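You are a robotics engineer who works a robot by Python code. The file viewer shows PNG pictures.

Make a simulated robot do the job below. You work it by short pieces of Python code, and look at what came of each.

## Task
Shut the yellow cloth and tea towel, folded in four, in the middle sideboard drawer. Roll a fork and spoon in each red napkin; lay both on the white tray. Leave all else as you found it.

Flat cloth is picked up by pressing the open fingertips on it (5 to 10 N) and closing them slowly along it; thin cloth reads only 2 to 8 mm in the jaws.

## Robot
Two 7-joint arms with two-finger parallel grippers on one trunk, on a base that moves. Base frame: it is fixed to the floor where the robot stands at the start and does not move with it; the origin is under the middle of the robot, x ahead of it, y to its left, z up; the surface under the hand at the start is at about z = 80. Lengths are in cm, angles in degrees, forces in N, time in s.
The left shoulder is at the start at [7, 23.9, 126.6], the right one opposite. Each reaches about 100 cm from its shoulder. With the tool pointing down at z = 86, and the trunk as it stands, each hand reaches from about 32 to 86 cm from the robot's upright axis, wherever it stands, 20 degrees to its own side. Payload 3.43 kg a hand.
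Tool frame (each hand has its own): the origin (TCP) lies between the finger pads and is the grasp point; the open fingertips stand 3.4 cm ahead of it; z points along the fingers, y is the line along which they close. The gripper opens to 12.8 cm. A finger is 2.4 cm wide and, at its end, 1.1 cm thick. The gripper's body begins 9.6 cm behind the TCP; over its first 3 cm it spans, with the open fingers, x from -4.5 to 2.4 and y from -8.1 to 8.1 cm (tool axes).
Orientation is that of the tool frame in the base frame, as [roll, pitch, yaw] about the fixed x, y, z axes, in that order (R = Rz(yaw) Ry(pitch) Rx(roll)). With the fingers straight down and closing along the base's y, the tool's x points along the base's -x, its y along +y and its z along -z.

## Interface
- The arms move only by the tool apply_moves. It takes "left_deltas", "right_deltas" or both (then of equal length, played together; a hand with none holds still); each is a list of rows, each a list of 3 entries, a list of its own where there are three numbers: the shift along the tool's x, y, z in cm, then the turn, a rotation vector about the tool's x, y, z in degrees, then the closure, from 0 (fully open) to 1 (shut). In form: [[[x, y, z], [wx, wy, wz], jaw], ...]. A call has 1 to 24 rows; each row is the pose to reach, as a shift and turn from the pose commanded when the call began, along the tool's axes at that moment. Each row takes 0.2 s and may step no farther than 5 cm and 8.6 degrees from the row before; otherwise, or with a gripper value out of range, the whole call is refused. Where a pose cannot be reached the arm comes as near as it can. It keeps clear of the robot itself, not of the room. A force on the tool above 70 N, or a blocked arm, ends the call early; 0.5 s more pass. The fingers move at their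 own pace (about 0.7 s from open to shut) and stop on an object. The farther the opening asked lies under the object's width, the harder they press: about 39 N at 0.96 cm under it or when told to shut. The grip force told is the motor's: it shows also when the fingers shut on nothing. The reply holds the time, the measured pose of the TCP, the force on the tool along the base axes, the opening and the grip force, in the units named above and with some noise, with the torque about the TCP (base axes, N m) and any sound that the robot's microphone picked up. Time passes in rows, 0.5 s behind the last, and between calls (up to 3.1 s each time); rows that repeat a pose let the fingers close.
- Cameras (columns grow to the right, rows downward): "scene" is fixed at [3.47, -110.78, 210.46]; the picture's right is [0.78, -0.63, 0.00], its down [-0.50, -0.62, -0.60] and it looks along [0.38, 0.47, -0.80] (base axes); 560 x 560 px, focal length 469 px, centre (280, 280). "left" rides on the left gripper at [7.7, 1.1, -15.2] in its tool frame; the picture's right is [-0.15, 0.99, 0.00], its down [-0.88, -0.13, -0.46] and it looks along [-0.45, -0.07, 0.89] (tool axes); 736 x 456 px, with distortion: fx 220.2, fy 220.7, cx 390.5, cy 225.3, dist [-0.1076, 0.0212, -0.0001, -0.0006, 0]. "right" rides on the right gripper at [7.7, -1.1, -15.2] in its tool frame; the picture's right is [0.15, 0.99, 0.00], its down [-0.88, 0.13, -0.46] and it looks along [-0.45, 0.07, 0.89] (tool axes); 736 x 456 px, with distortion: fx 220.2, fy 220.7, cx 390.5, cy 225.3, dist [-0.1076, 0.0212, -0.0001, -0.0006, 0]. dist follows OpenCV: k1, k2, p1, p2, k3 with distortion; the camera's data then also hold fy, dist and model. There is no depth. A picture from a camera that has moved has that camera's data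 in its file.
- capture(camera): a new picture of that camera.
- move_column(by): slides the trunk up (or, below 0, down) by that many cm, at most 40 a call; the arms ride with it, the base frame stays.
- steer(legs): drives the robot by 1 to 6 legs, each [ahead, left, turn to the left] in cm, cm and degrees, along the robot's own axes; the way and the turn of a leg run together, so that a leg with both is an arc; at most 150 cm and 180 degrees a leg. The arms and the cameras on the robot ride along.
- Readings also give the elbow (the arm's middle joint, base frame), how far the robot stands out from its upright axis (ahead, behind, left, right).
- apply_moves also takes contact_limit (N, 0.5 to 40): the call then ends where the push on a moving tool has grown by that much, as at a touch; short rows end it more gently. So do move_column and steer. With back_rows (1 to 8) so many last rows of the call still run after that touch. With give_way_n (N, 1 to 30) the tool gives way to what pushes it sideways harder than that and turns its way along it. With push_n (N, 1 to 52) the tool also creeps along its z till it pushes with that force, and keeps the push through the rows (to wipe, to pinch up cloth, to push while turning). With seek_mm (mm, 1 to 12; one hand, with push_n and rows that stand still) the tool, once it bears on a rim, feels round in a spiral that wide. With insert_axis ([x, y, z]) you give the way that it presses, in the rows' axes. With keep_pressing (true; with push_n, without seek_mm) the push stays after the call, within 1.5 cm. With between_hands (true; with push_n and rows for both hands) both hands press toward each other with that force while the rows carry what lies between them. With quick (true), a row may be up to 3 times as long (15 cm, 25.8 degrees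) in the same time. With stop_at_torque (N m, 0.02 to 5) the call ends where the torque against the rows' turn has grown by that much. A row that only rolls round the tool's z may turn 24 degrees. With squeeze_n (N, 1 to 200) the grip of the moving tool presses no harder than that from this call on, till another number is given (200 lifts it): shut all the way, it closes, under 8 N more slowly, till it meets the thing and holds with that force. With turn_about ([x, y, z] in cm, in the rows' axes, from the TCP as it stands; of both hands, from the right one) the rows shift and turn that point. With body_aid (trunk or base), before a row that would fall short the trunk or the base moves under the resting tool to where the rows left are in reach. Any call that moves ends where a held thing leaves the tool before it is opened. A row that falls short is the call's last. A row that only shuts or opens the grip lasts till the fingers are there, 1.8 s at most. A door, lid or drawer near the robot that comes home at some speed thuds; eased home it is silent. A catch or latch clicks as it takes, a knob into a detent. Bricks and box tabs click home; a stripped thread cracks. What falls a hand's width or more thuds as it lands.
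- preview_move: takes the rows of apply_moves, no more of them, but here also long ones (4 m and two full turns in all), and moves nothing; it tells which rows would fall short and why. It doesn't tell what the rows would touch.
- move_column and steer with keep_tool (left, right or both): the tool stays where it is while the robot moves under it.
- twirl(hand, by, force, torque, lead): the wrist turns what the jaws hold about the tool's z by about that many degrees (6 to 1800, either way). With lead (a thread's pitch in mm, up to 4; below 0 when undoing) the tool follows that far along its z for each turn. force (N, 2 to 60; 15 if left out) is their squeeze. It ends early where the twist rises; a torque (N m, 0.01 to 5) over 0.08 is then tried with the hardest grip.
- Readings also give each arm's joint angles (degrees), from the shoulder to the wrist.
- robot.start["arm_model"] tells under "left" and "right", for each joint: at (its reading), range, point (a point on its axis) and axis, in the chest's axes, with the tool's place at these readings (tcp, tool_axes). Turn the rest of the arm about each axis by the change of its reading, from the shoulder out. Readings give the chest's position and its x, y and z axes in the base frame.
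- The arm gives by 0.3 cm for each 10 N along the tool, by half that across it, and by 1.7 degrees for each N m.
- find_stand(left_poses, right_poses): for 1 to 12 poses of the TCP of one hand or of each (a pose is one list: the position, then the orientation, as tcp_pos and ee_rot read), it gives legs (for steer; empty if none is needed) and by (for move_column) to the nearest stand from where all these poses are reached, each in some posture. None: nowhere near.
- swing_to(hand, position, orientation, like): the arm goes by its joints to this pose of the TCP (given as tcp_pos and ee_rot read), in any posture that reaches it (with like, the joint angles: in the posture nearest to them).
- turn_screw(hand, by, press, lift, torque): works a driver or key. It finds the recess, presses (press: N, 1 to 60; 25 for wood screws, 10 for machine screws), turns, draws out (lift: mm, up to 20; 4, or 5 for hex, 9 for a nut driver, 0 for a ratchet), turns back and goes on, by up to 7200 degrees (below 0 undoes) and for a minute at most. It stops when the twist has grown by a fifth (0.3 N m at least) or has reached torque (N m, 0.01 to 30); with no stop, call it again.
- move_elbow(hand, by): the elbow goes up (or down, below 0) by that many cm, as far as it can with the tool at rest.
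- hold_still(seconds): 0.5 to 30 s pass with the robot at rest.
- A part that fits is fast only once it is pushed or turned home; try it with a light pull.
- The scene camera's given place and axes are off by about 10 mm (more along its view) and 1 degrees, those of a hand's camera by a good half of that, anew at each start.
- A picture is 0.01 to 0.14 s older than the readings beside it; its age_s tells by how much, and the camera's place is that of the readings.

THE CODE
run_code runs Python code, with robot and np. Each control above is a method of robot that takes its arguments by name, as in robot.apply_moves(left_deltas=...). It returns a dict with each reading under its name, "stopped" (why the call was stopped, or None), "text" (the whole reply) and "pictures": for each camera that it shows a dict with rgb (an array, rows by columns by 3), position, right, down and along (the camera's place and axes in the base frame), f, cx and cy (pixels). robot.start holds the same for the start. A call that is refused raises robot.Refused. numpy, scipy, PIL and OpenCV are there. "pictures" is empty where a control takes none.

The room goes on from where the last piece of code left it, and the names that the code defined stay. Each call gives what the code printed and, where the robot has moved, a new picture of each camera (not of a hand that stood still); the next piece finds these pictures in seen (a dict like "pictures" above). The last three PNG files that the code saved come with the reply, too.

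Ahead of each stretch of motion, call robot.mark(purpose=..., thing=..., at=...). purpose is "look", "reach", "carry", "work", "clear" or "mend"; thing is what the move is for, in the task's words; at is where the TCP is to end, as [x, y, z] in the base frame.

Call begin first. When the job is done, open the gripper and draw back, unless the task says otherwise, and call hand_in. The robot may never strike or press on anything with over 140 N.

Request:
begin()

```text
The code runs in /workdir/runs/start0.
t: 0.0
left_tcp_pos: [49.76, 16.14, 143.14]
left_ee_rot: [-179.9, 0.0, -179.9]
left_contact_force: [0.0, 0.0, 0.0]
left_wrist_torque: [0.0, 0.0, 0.0]
left_gripper_width: 12.8
left_finger_force: 0.1
left_joint angles: [148.7, 28.5, -114.2, 90.4, 139.4, -98.6, 54.6]
left_elbow: [28.5, 41.8, 159.3]
right_tcp_pos: [37.27, -23.76, 139.02]
right_ee_rot: [179.9, 0.3, -179.8]
right_contact_force: [0.0, 0.0, 0.0]
right_wrist_torque: [0.0, 0.0, 0.0]
right_gripper_width: 12.8
right_finger_force: 0.1
right_joint angles: [-23.7, 133.9, 68.9, 115.9, -38.7, 98.1, -115.3]
right_elbow: [20.9, -52.7, 155.4]
trunk travel left (down, up): [-74.6, 19.4]
robot x, y, heading: [-0.16, 0.2, -0.1]
stands out: [55.0, 30.0, 50.0, 61.0]
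chest position: [0.38, -0.06, 126.6]
chest axes: [[1.0, 0.0, -0.003], [0.0, 1.0, 0.0005], [0.003, -0.0005, 1.0]]
at 0 s; pictures: scene, right, left
```

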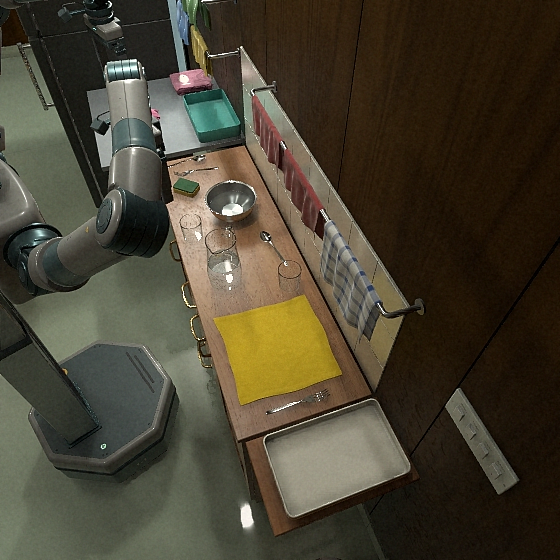

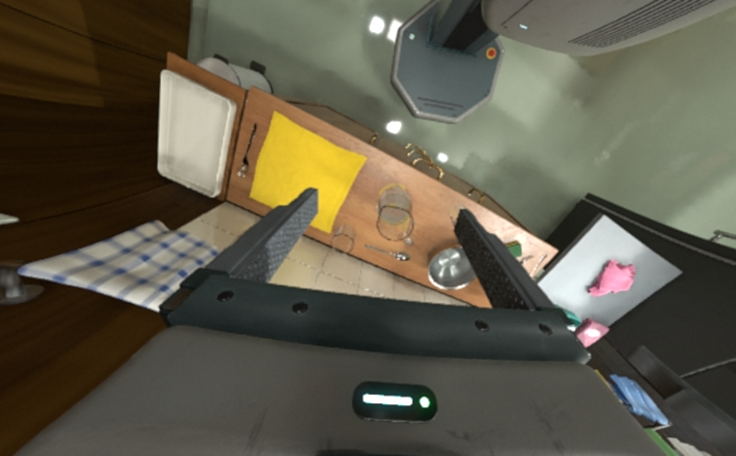

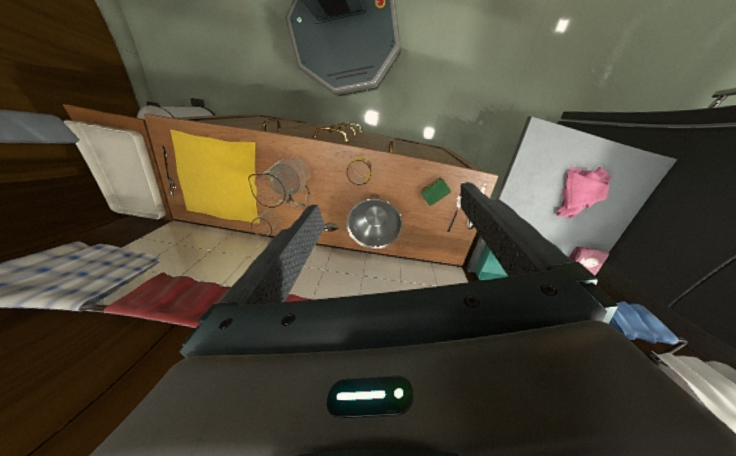

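```python
import numpy as np, cv2
from PIL import Image
from scipy.spatial.transform import Rotation as Rot
S=robot.start
print(S.keys())
for k,v in S['pictures'].items():
    print(k,{a:(b if a!='rgb' else b.shape) for a,b in v.items()})
print(S['arm_model'])
def crop(p,box=None,s=3,name='c.png',grid=0):
    im=p['rgb'] if isinstance(p,dict) else p
    if box is None: box=(0,0,im.shape[1],im.shape[0])
    x0,y0,x1,y1=box
    o=cv2.resize(np.ascontiguousarray(im[y0:y1,x0:x1]),None,fx=s,fy=s,interpolation=cv2.INTER_CUBIC)
    if grid:
        for x in range((x0//grid+1)*grid,x1,grid):
            cv2.line(o,(int((x-x0+.5)*s),0),(int((x-x0+.5)*s),8),(0,255,255),1); cv2.putText(o,str(x),(int((x-x0)*s)-10,20),0,0.4,(0,255,255),1)
        for y in range((y0//grid+1)*grid,y1,grid):
            cv2.line(o,(0,int((y-y0+.5)*s)),(8,int((y-y0+.5)*s)),(0,255,255),1); cv2.putText(o,str(y),(10,int((y-y0)*s)+5),0,0.4,(0,255,255),1)
    Image.fromarray(o).save(name)
P0=S['pictures']
crop(P0['scene'],(140,30,440,330),4,'a.png',20)
crop(P0['scene'],(140,260,440,560),4,'b.png',20)
crop(P0['left'],(0,60,620,360),2.5,'c.png',20)
```

```text
dict_keys(['stopped', 'text', 't', 'left_tcp_pos', 'left_ee_rot', 'left_contact_force', 'left_wrist_torque', 'left_gripper_width', 'left_finger_force', 'left_joint angles', 'left_elbow', 'right_tcp_pos', 'right_ee_rot', 'right_contact_force', 'right_wrist_torque', 'right_gripper_width', 'right_finger_force', 'right_joint angles', 'right_elbow', 'trunk travel left (down, up)', 'robot x, y, heading', 'stands out', 'chest position', 'chest axes', 'pictures', 'arm_model'])
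scene {'position': array([   3.47, -110.78,  210.46]), 'right': array([ 0.7798, -0.626 ,  0.    ]), 'down': array([-0.4989, -0.6215, -0.604 ]), 'along': array([ 0.3781,  0.471 , -0.797 ]), 'f': 469.1, 'cx': 280.0, 'cy': 280.0, 'age_s': 0.083, 'rgb': (560, 560, 3)}
right {'position': array([ 29.48, -24.87, 154.26]), 'right': array([-1.496e-01,  9.887e-01,  5.000e-04]), 'down': array([0.8777, 0.1325, 0.4606]), 'along': array([ 0.4554,  0.0692, -0.8876]), 'f': 220.2, 'cx': 390.5, 'cy': 225.3, 'fy': 220.7, 'dist': array([-1.076e-01,  2.120e-02, -1.000e-04, -6.000e-04,  0.000e+00]), 'model': 'radial', 'age_s': 0.117, 'rgb': (456, 736, 3)}
left {'position': array([ 42.02,  17.25, 158.34]), 'right': array([ 0.1449,  0.9894, -0.001 ]), 'down': array([ 0.8804, -0.1285,  0.4566]), 'along': array([ 0.4517, -0.067 , -0.8896]), 'f': 220.2, 'cx': 390.5, 'cy': 225.3, 'fy': 220.7, 'dist': array([-1.076e-01,  2.120e-02, -1.000e-04, -6.000e-04,  0.000e+00]), 'model': 'radial', 'age_s': 0.104, 'rgb': (456, 736, 3)}
{'left': {'at': [148.67, 28.52, -114.22, 90.4, 139.43, -98.65, 54.62], 'range': [[-66.0, 170.0], [-23.0, 147.0], [-147.0, 147.0], [2.0, 144.0], [-164.0, 164.0], [-115.0, 115.0], [-172.0, 172.0]], 'point': [[6.62, 16.39, 0.05], [6.62, 24.0, 0.04], [12.46, 30.14, 9.71], [27.98, 41.86, 32.77], [35.65, 34.73, 36.9], [48.77, 16.32, 40.46], [48.8, 16.31, 34.96]], 'axis': [[0.0, -1.0, 0.0005], [-0.8557, 0.0002, 0.5174], [-0.4546, -0.4778, -0.7517], [0.6791, 0.3601, -0.6397], [-0.5731, 0.8046, -0.1555], [-0.8141, -0.5807, -0.0037], [-0.006, 0.0021, 1.0]], 'slides': [False, False, False, False, False, False, False], 'tcp': [48.91, 16.27, 16.86], 'tool_axes': [[-1.0, -0.002, -0.006], [-0.002, 1.0, -0.0021], [0.006, -0.0021, -1.0]]}, 'right': {'at': [-23.75, 133.89, 68.86, 115.92, -38.7, 98.13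, -115.29], 'range': [[-66.0, 170.0], [-23.0, 147.0], [-147.0, 147.0], [2.0, 144.0], [-164.0, 164.0], [-115.0, 115.0], [-172.0, 172.0]], 'point': [[6.62, -16.27, 0.06], [6.62, -23.89, 0.07], [10.18, -33.14, 8.24], [20.46, -52.63, 28.84], [26.63, -44.17, 32.96], [36.19, -23.64, 36.3], [36.25, -23.64, 30.8]], 'axis': [[0.0, -1.0, 0.0005], [-0.9165, 0.0002, 0.3999], [0.2773, -0.7204, 0.6358], [-0.751, 0.2503, 0.6111], [0.4178, 0.8967, 0.1462], [-0.9058, 0.4236, -0.0094], [0.0106, 0.0005, -0.9999]], 'slides': [False, False, False, False, False, False, False], 'tcp': [36.44, -23.63, 12.7], 'tool_axes': [[-0.9999, -0.0039, -0.0106], [-0.004, 1.0, 0.0004], [0.0106, 0.0005, -0.9999]]}}
at 0 s; pictures: a.png, b.png, c.png
```

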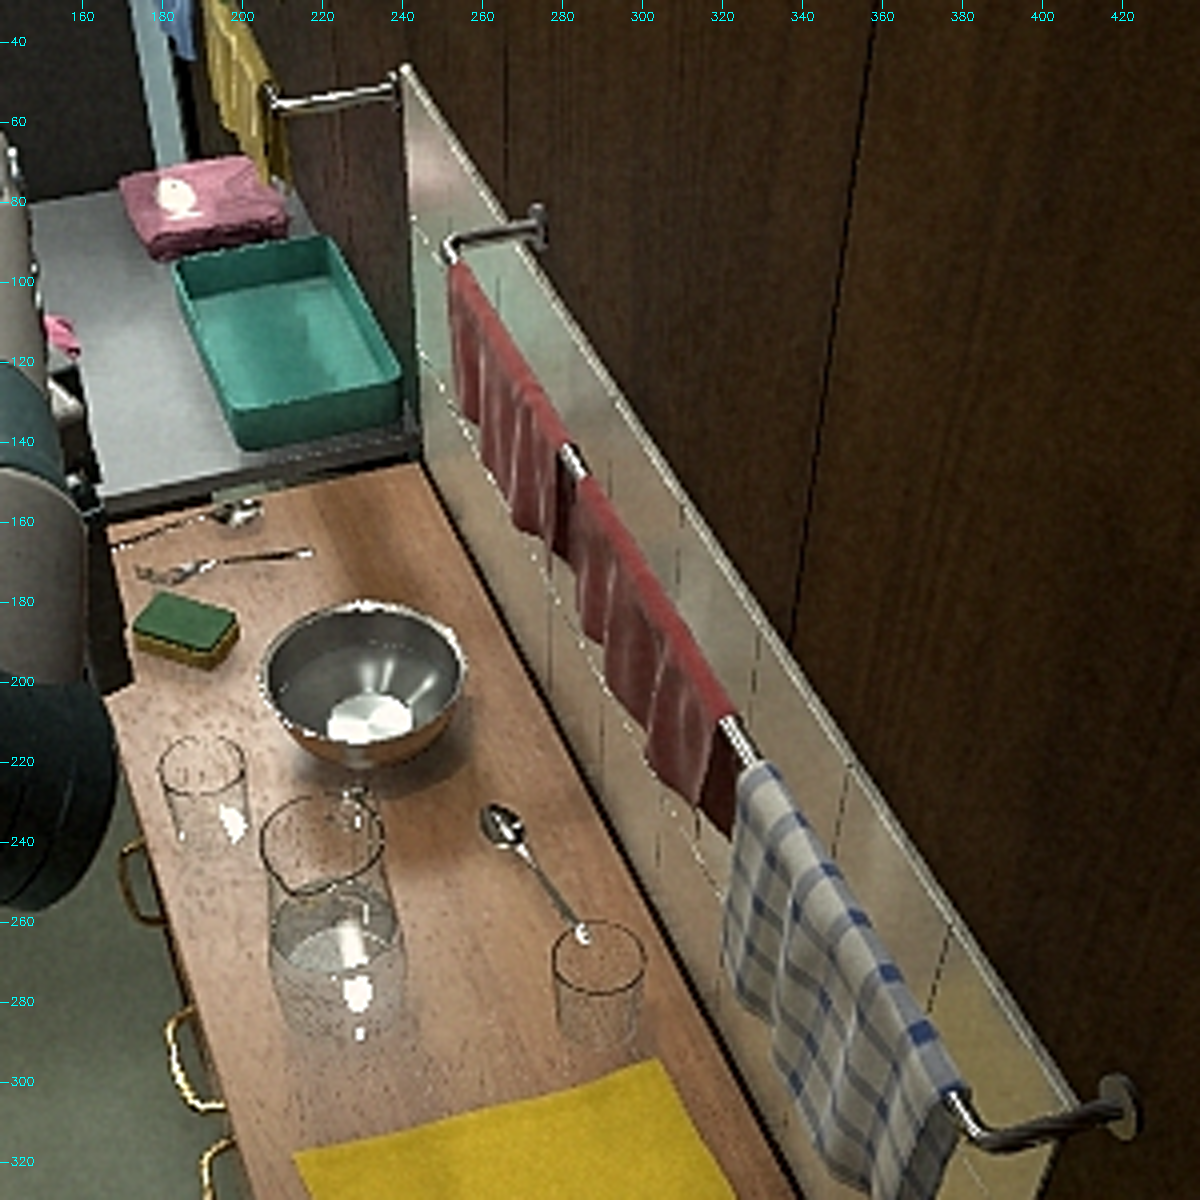

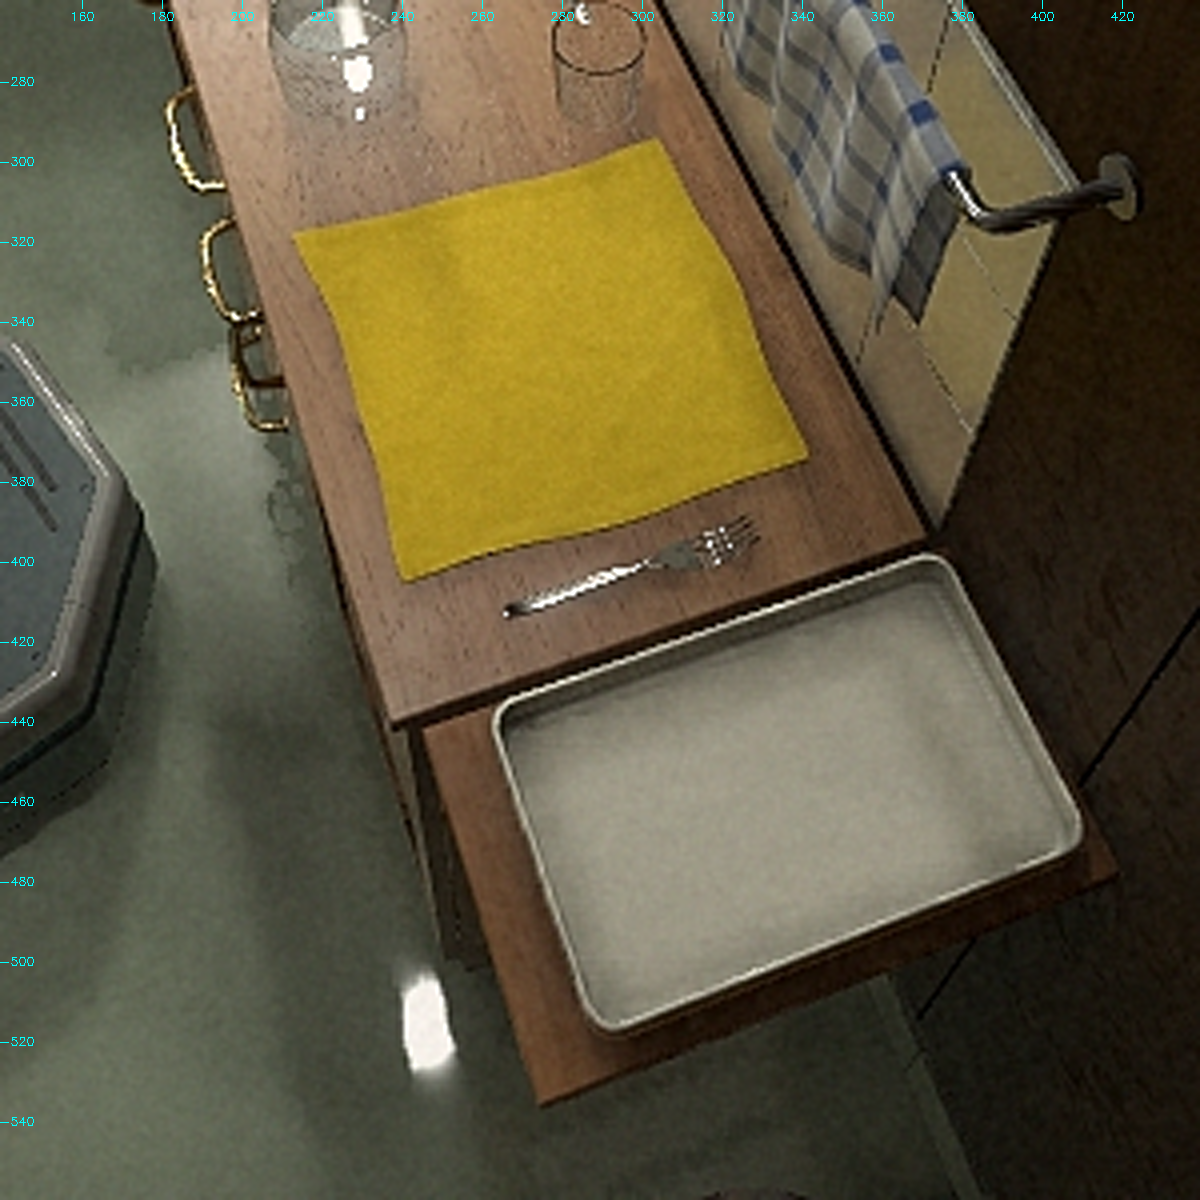

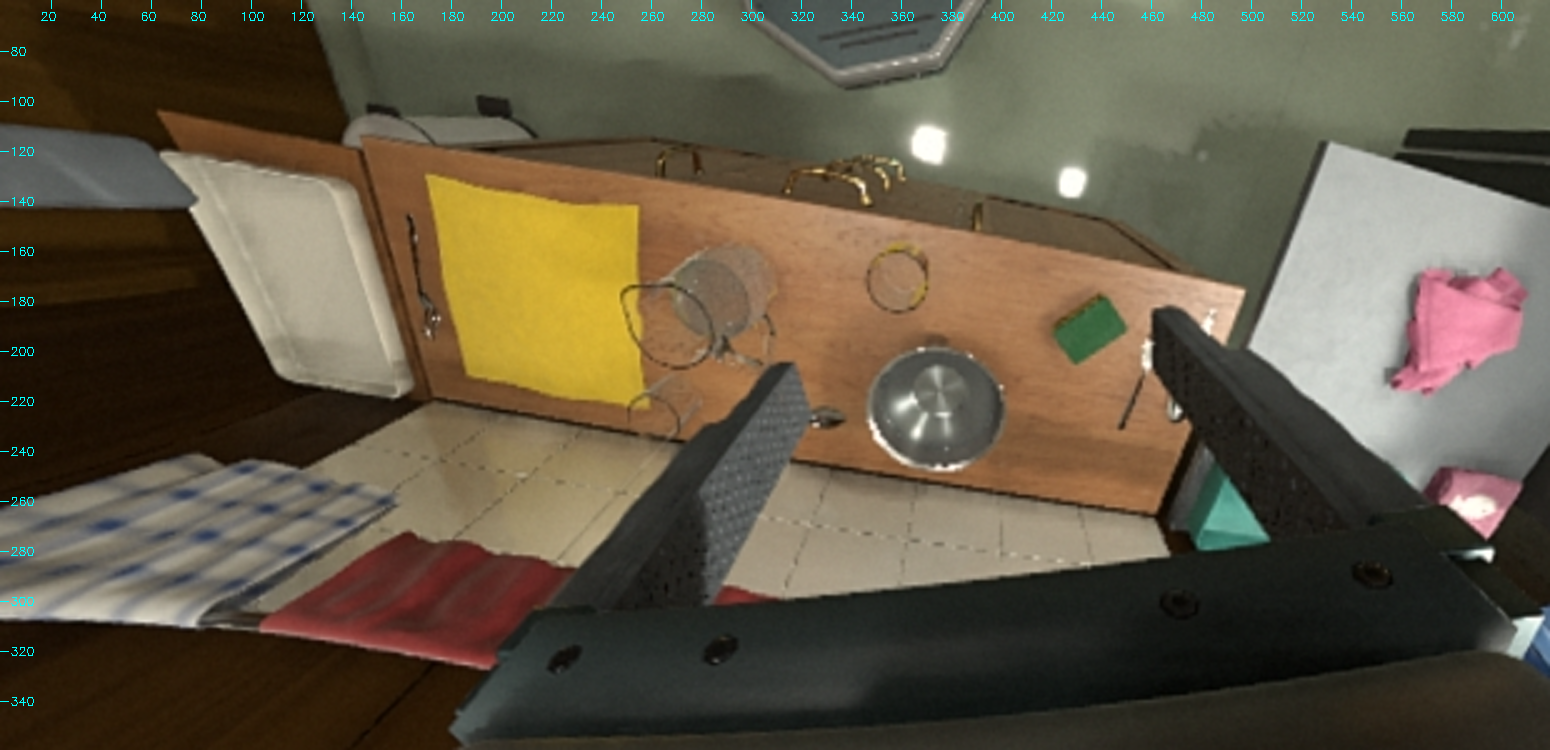

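```python
def ray(p,uv):
    u,v=uv
    if 'dist' in p:
        K=np.array([[p['f'],0,p['cx']],[0,p['fy'],p['cy']],[0,0,1.]])
        q=cv2.undistortPointsIter(np.array([[[u,v]]],float),K,np.array(p['dist'],float),None,None,(3,100,1e-9))[0,0]
    else: q=np.array([(u-p['cx'])/p['f'],(v-p['cy'])/p['f']])
    d=q[0]*np.array(p['right'])+q[1]*np.array(p['down'])+np.array(p['along'])
    return np.array(p['position'],float),d/np.linalg.norm(d)
def onp(p,uv,val,ax=2):
    o,d=ray(p,uv); return o+d*(val-o[ax])/d[ax]
def proj(p,X):
    X=np.atleast_2d(np.array(X,float))-p['position']
    z=X@p['along']; x=X@p['right']/z; y=X@p['down']/z
    if 'dist' in p:
        k1,k2,p1,p2,k3=p['dist']; r2=x*x+y*y; c=1+k1*r2+k2*r2*r2
        x,y=x*c+2*p1*x*y+p2*(r2+2*x*x),y*c+p1*(r2+2*y*y)+2*p2*x*y
    uv=np.stack([x*p['f']+p['cx'],y*p.get('fy',p['f'])+p['cy']],-1)
    uv[z<=0]=-1e4
    return uv
def tri(*obs):
    A=np.zeros((3,3));b=np.zeros(3);rs=[]
    for p,uv in obs:
        o,d=ray(p,uv);M=np.eye(3)-np.outer(d,d);A+=M;b+=M@o;rs.append((o,M))
    X=np.linalg.solve(A,b)
    return X,[round(float(np.linalg.norm(M@(X-o))),2) for o,M in rs]
def cap(cam,n=4):
    ims=[]
    for i in range(n):
        p=robot.capture(camera=cam)['pictures'][cam]; ims.append(p['rgb'].astype(float))
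    p=dict(p); p['rgb']=np.mean(ims,0).round().astype(np.uint8); return p
def ortho(p,xr,yr,z,s=10,name=None,grid=5,lin=False):
    # top view: up=+x, left=+y
    xs=np.arange(xr[1],xr[0],-1/s); ys=np.arange(yr[1],yr[0],-1/s)
    Y,X=np.meshgrid(ys,xs); uv=proj(p,np.stack([X.ravel(),Y.ravel(),np.full(X.size,z)],-1)).astype(np.float32)
    o=cv2.remap(p['rgb'],uv[:,0].reshape(X.shape),uv[:,1].reshape(X.shape),cv2.INTER_CUBIC)
    if grid:
        o=o.copy()
        for x in range(int(np.ceil(xr[0]/grid))*grid,int(xr[1])+1,grid):
            r=int((xr[1]-x)*s); cv2.putText(o,str(x),(2,r+4),0,0.4,(0,255,255),1)
            for y in range(int(np.ceil(yr[0]/grid))*grid,int(yr[1])+1,grid):
                c=int((yr[1]-y)*s); cv2.drawMarker(o,(c,r),(0,255,255),cv2.MARKER_CROSS,5,1)
        for y in range(int(np.ceil(yr[0]/grid))*grid,int(yr[1])+1,grid):
            c=int((yr[1]-y)*s); cv2.putText(o,str(y),(c-10,12),0,0.4,(0,255,255),1)
    if name: Image.fromarray(o).save(name)
    return o
np.set_printoptions(precision=2,suppress=True)
A0={c:cap(c,5) for c in ['scene','left','right']}
ortho(A0['scene'],(25,95),(-105,85),80,8,'a.png')
ortho(A0['left'],(25,95),(-105,85),80,8,'b.png')
ortho(A0['right'],(25,95),(-105,85),80,8,'c.png')
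```

```text
at 0 s; pictures: a.png, b.png, c.png
```

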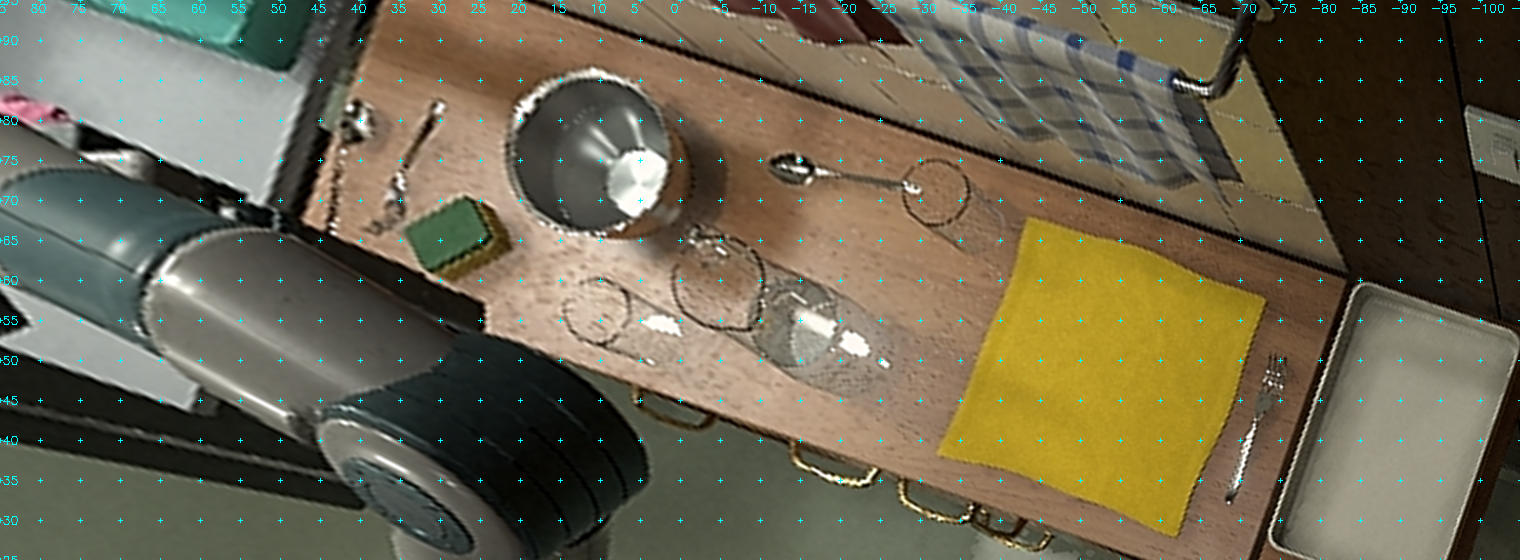

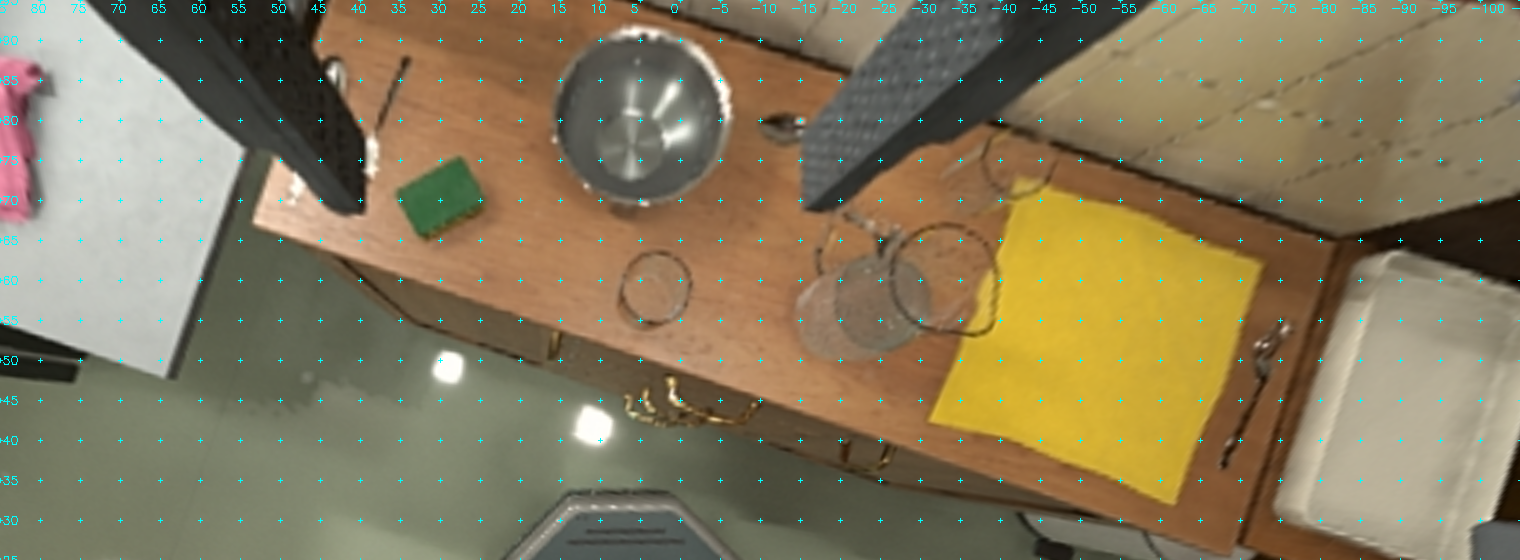

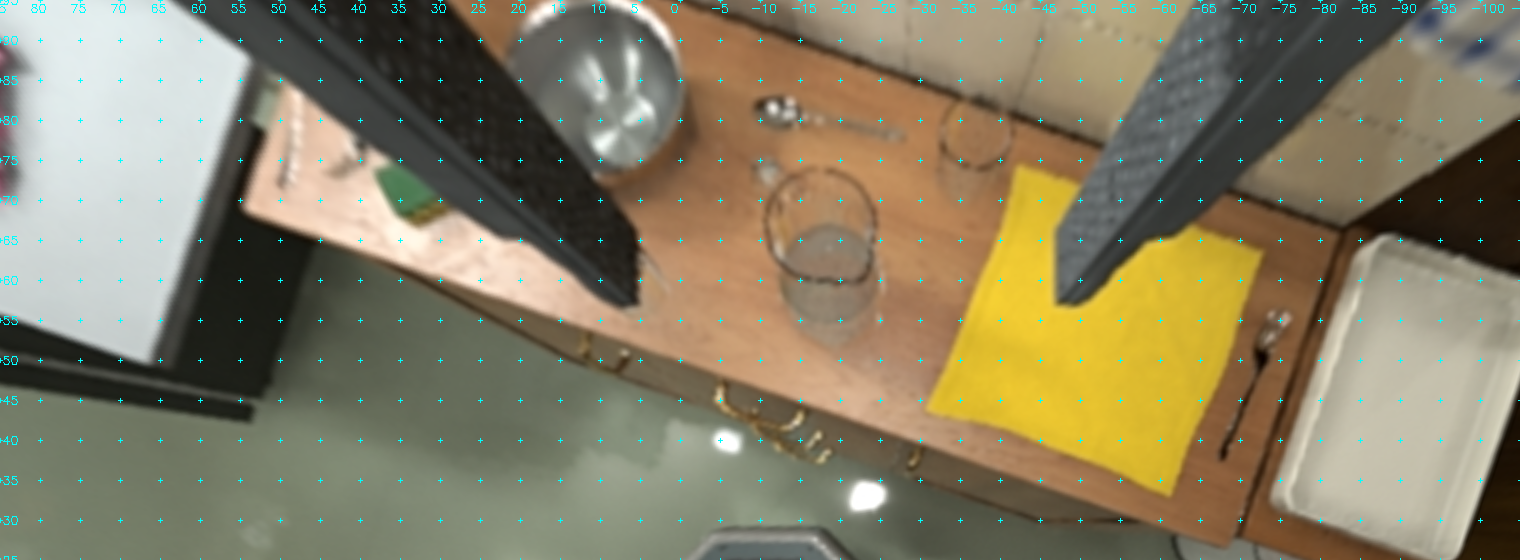

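```python
from scipy.optimize import least_squares
def o2px(p,cr,xr=(25,95),yr=(-105,85),z=80,s=8):
    return proj(p,[xr[1]-cr[1]/s,yr[1]-cr[0]/s,z])[0]
pts={'A':dict(scene=(938,453),left=(929,420),right=(925,408)),
'B':dict(scene=(1028,217),left=(1014,178),right=(1015,164)),
'C':dict(scene=(1267,299),left=(1261,262),right=(1264,252)),
'D':dict(scene=(1176,537),left=(1175,504),right=(1171,496)),
'BR':dict(scene=(1346,275),left=(1338,240),right=(1343,229)),
'fk':dict(scene=(1229,500),left=(1224,467),right=(1223,458)),
'FL':dict(left=(253,223),right=(243,210)),
'fk2':dict(scene=(441,103),left=(406,59)),
'sp':dict(scene=(768,168),left=(760,128),right=(753,110))}
obs=[(k,c,o2px(A0[c],v)) for k,d in pts.items() for c,v in d.items()]
def adj(p,e):
    q=dict(p); Rm=np.stack([p['right'],p['down'],p['along']],1); u,_,vt=np.linalg.svd(Rm); Rm=u@vt
    q['position']=np.array(p['position'])+Rm@e[:3]; R2=Rm@Rot.from_rotvec(np.radians(e[3:6])).as_matrix()
    q['right'],q['down'],q['along']=R2.T; return q
names=list(pts)
def res(v):
    E={'scene':v[:6],'left':v[6:12],'right':v[12:18]}; z=v[18]; XY=v[19:].reshape(-1,2)
    r=[]
    for k,c,uv in obs:
        X=np.r_[XY[names.index(k)],z]; r+=list((proj(adj(A0[c],E[c]),X)[0]-uv)/0.6)
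    r+=list(v[:3]/np.array([.8,.8,1.5]))+list(v[3:6]/.8)+list(v[6:9]/.4)+list(v[9:12]/.45)+list(v[12:15]/.4)+list(v[15:18]/.45)+[(z-80)/1.0]
    return np.array(r)
v0=np.r_[np.zeros(18),80,np.concatenate([onp(A0['left'],o2px(A0['left'],pts[k]['left']),80)[:2] for k in names])]
s=least_squares(res,v0); v=s.x; print(v[:18].reshape(3,6),v[18],s.cost)
for k,xy in zip(names,v[19:].reshape(-1,2)): print(k,xy)
ERR={'scene':v[:6],'left':v[6:12],'right':v[12:18]}
crop(A0['scene'],(130,220,260,380),7,'a.png',10)
crop(A0['left'],(230,90,430,160),7,'b.png',10)
crop(A0['right'],(340,110,520,230),7,'c.png',10)
```

```text
[[ 0.72 -0.21  0.4   1.26  0.71 -0.33]
 [ 0.17  0.02 -0.   -0.29 -0.28  0.17]
 [-0.07 -0.27  0.03  0.57 -0.05  0.03]] 80.8190993889709 13.856237494974708
A [ 42.75 -30.88]
B [ 72.71 -41.89]
C [ 62.  -72.4]
D [ 32.   -61.16]
BR [ 64.89 -82.24]
fk [ 36.65 -67.61]
FL [67.29 52.76]
fk2 [87.85 33.53]
sp [79.05 -9.67]
at 0 s; pictures: a.png, b.png, c.png
```

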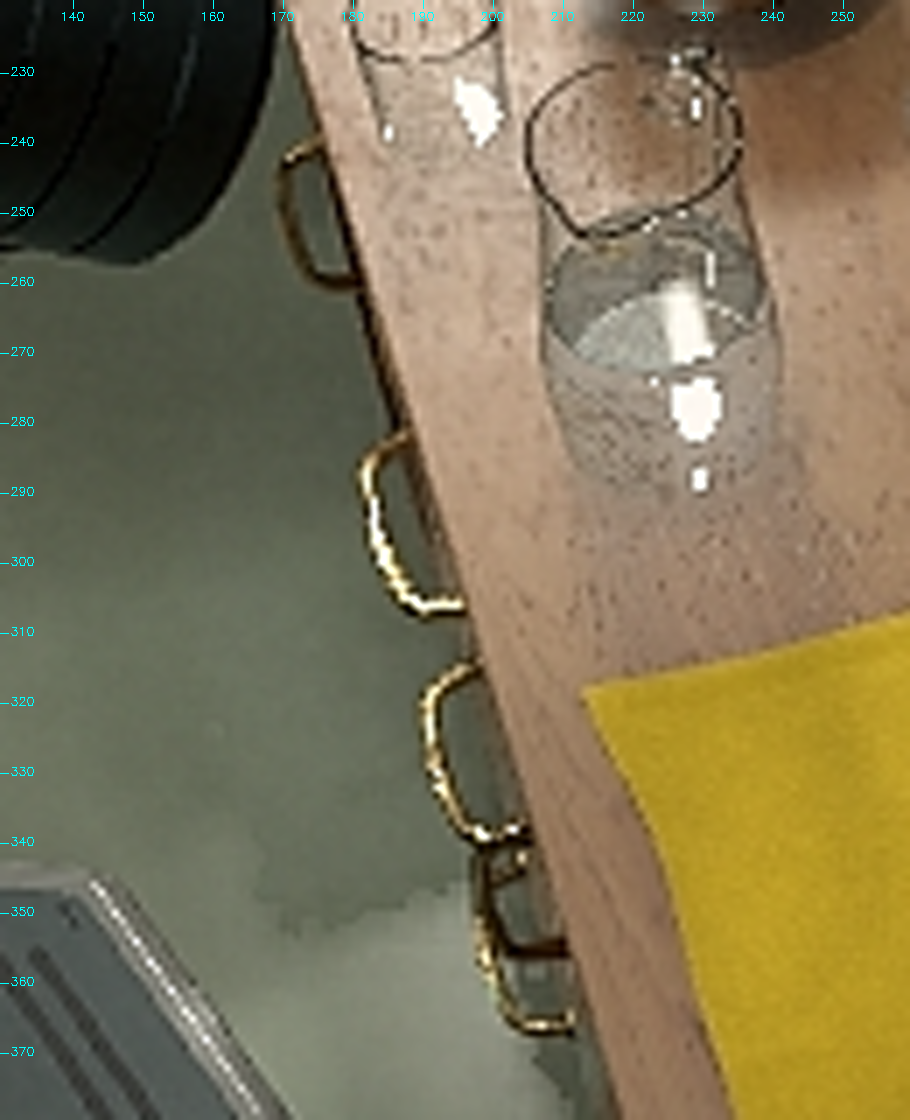

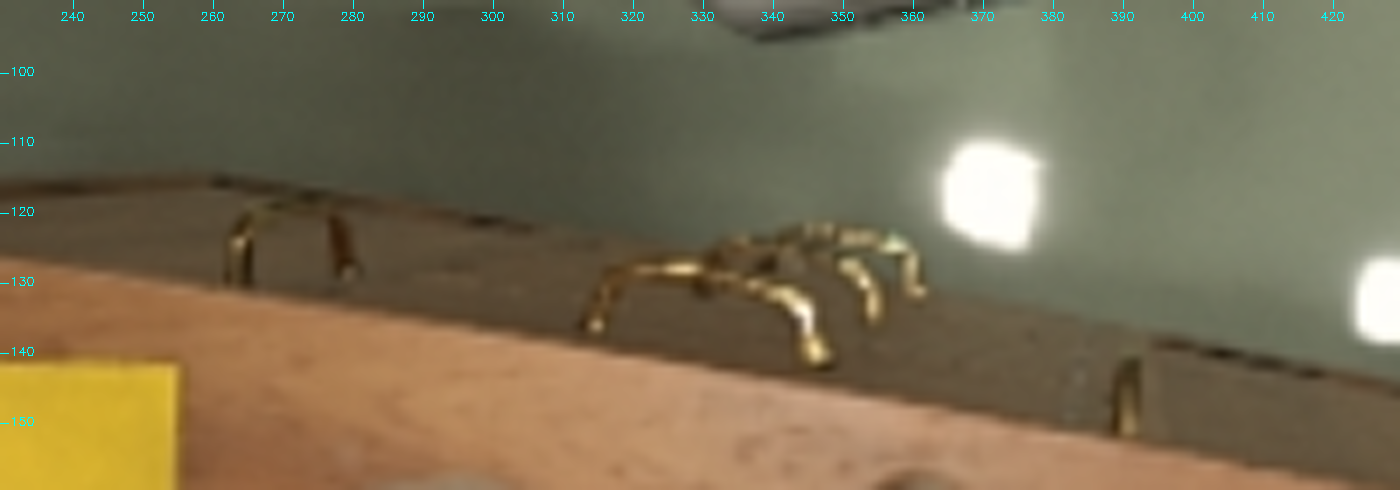

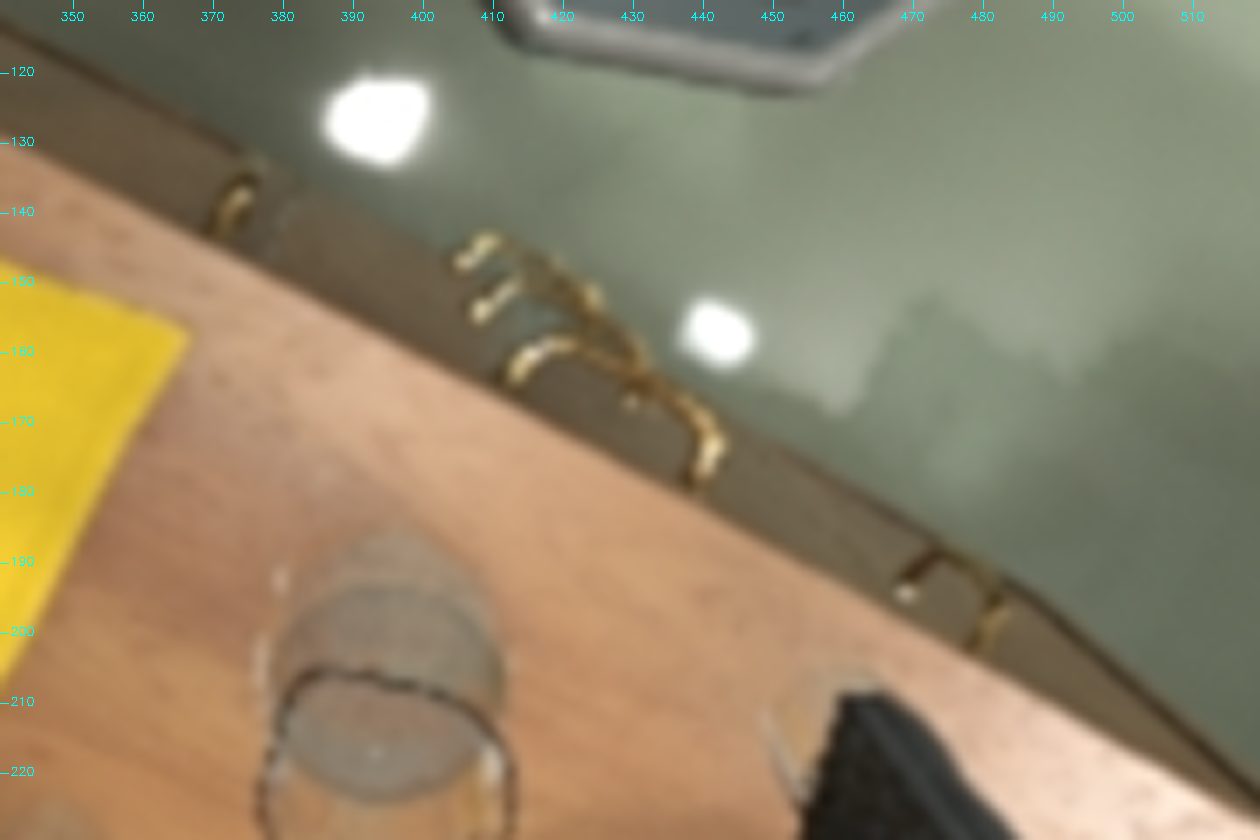

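```python
B0={c:adj(A0[c],ERR[c]) for c in A0}
FRs=onp(B0['scene'],(140+392/4-.5,260+722/4-.5),80.5); FRl=onp(B0['left'],(363/2.5-.5,60+137/2.5-.5),80.5)
print(FRs,FRl)
d=np.array([67.29,52.76])-FRl[:2]; print(np.degrees(np.arctan2(d[0],d[1])),np.linalg.norm(d))
TH=-18.6
RW=Rot.from_euler('z',TH,degrees=True).as_matrix()  # W->base
def W(x): return RW.T@np.array(x,float)
def Bs(x): return RW@np.array(x,float)
def camW(p,c):
    q=adj(p,ERR[c])
    for k in ['position','right','down','along']: q[k]=RW.T@q[k]
    return q
C0={c:camW(A0[c],c) for c in A0}
ortho(C0['scene'],(35,100),(-105,85),80.6,8,'a.png')
ortho(C0['left'],(35,100),(-105,85),80.6,8,'b.png')
ortho(C0['right'],(35,100),(-105,85),80.6,8,'c.png')
def f(x0,y0,s,c,r): return (x0+(c+.5)/s-.5,y0+(r+.5)/s-.5)
# handles: feet (left,right) and bar
sc=lambda c,r:f(130,220,7,c,r); lf=lambda c,r:f(230,90,7,c,r); rt=lambda c,r:f(340,110,7,c,r)
print('top R knee',tri((C0['scene'],sc(425,608)),(C0['left'],lf(620,272)),(C0['right'],rt(545,345))))
print('top L knee',tri((C0['scene'],sc(372,462)),(C0['left'],lf(800,305)),(C0['right'],rt(712,430))))
print('mid R knee',tri((C0['scene'],sc(480,835)),(C0['right'],rt(513,283))))
print('mid L knee',tri((C0['scene'],sc(432,695)),(C0['left'],lf(865,272))))
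print('low R knee',tri((C0['scene'],sc(525,1025)),(C0['right'],rt(492,240))))
print('low L knee',tri((C0['scene'],sc(483,890)),(C0['left'],lf(905,252))))
```

```text
[ 25.43 -68.72  80.5 ] [ 25.64 -68.11  80.5 ]
19.012633702872026 127.84098070743306
top R knee (array([44.59,  2.22, 66.03]), [0.39, 0.37, 0.11])
top L knee (array([44.38, 12.76, 66.44]), [0.18, 0.09, 0.24])
mid R knee (array([44.65,  2.4 , 42.58]), [0.4, 0.4])
mid L knee (array([44.36, 12.63, 43.2 ]), [0.36, 0.36])
low R knee (array([44.46,  2.71, 18.47]), [0.63, 0.63])
low L knee (array([44.38, 12.33, 20.3 ]), [0.56, 0.56])
at 0 s; pictures: a.png, b.png, c.png
```

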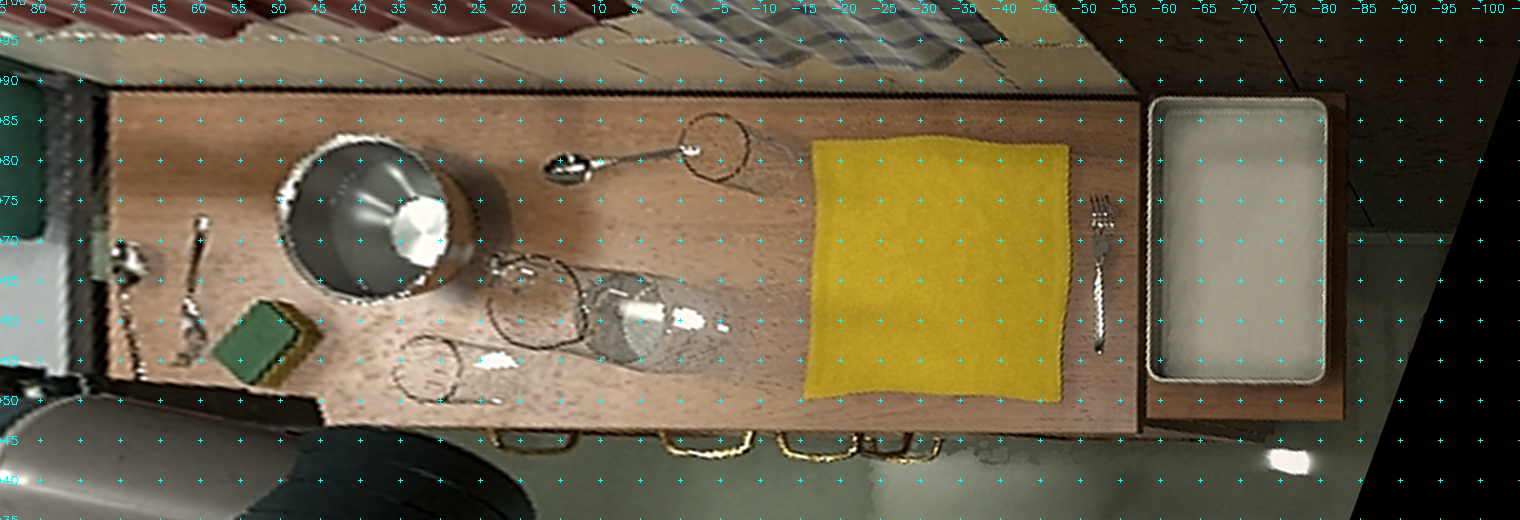

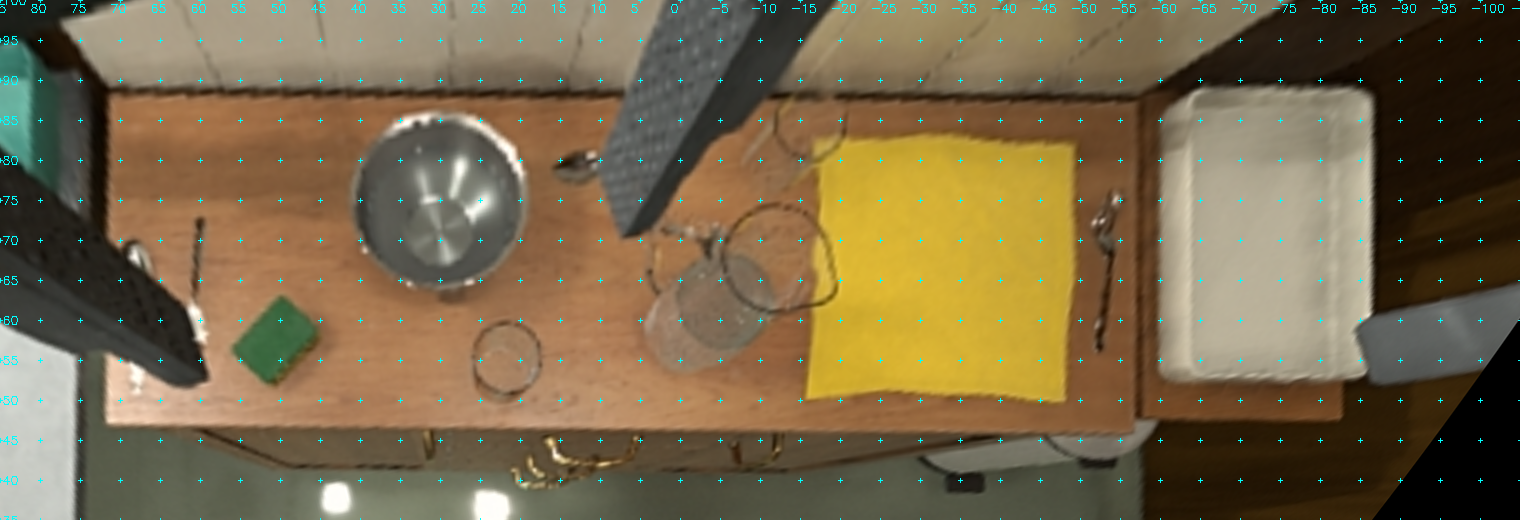

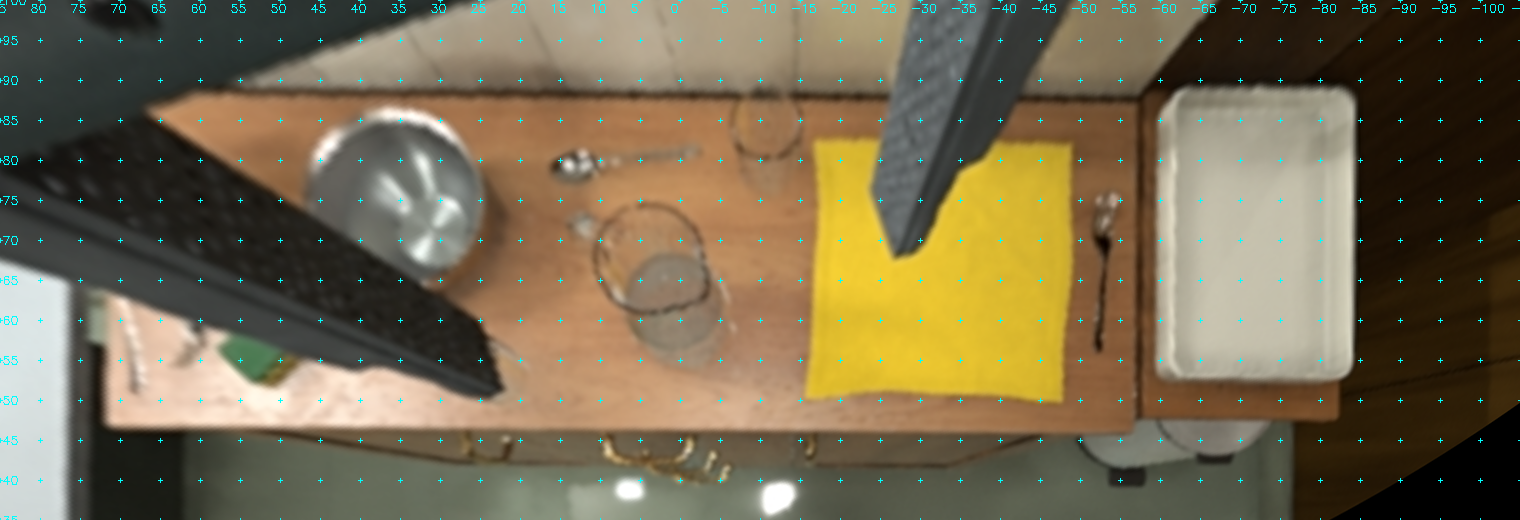

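```python
TH=-19.05
RW=Rot.from_euler('z',TH,degrees=True).as_matrix()
C0={c:camW(A0[c],c) for c in A0}
crop(C0['scene'],(230,70,440,350),4,'a.png',10)
crop(C0['left'],(0,200,330,350),4.5,'b.png',10)
crop(C0['right'],(0,180,260,340),5,'c.png',10)
for c in C0: print(c,C0[c]['position'])
```

```text
scene [  40.25 -103.44  210.26]
left [ 34.07  30.19 158.35]
right [ 35.81 -14.05 154.11]
at 0 s; pictures: a.png, b.png, c.png
```

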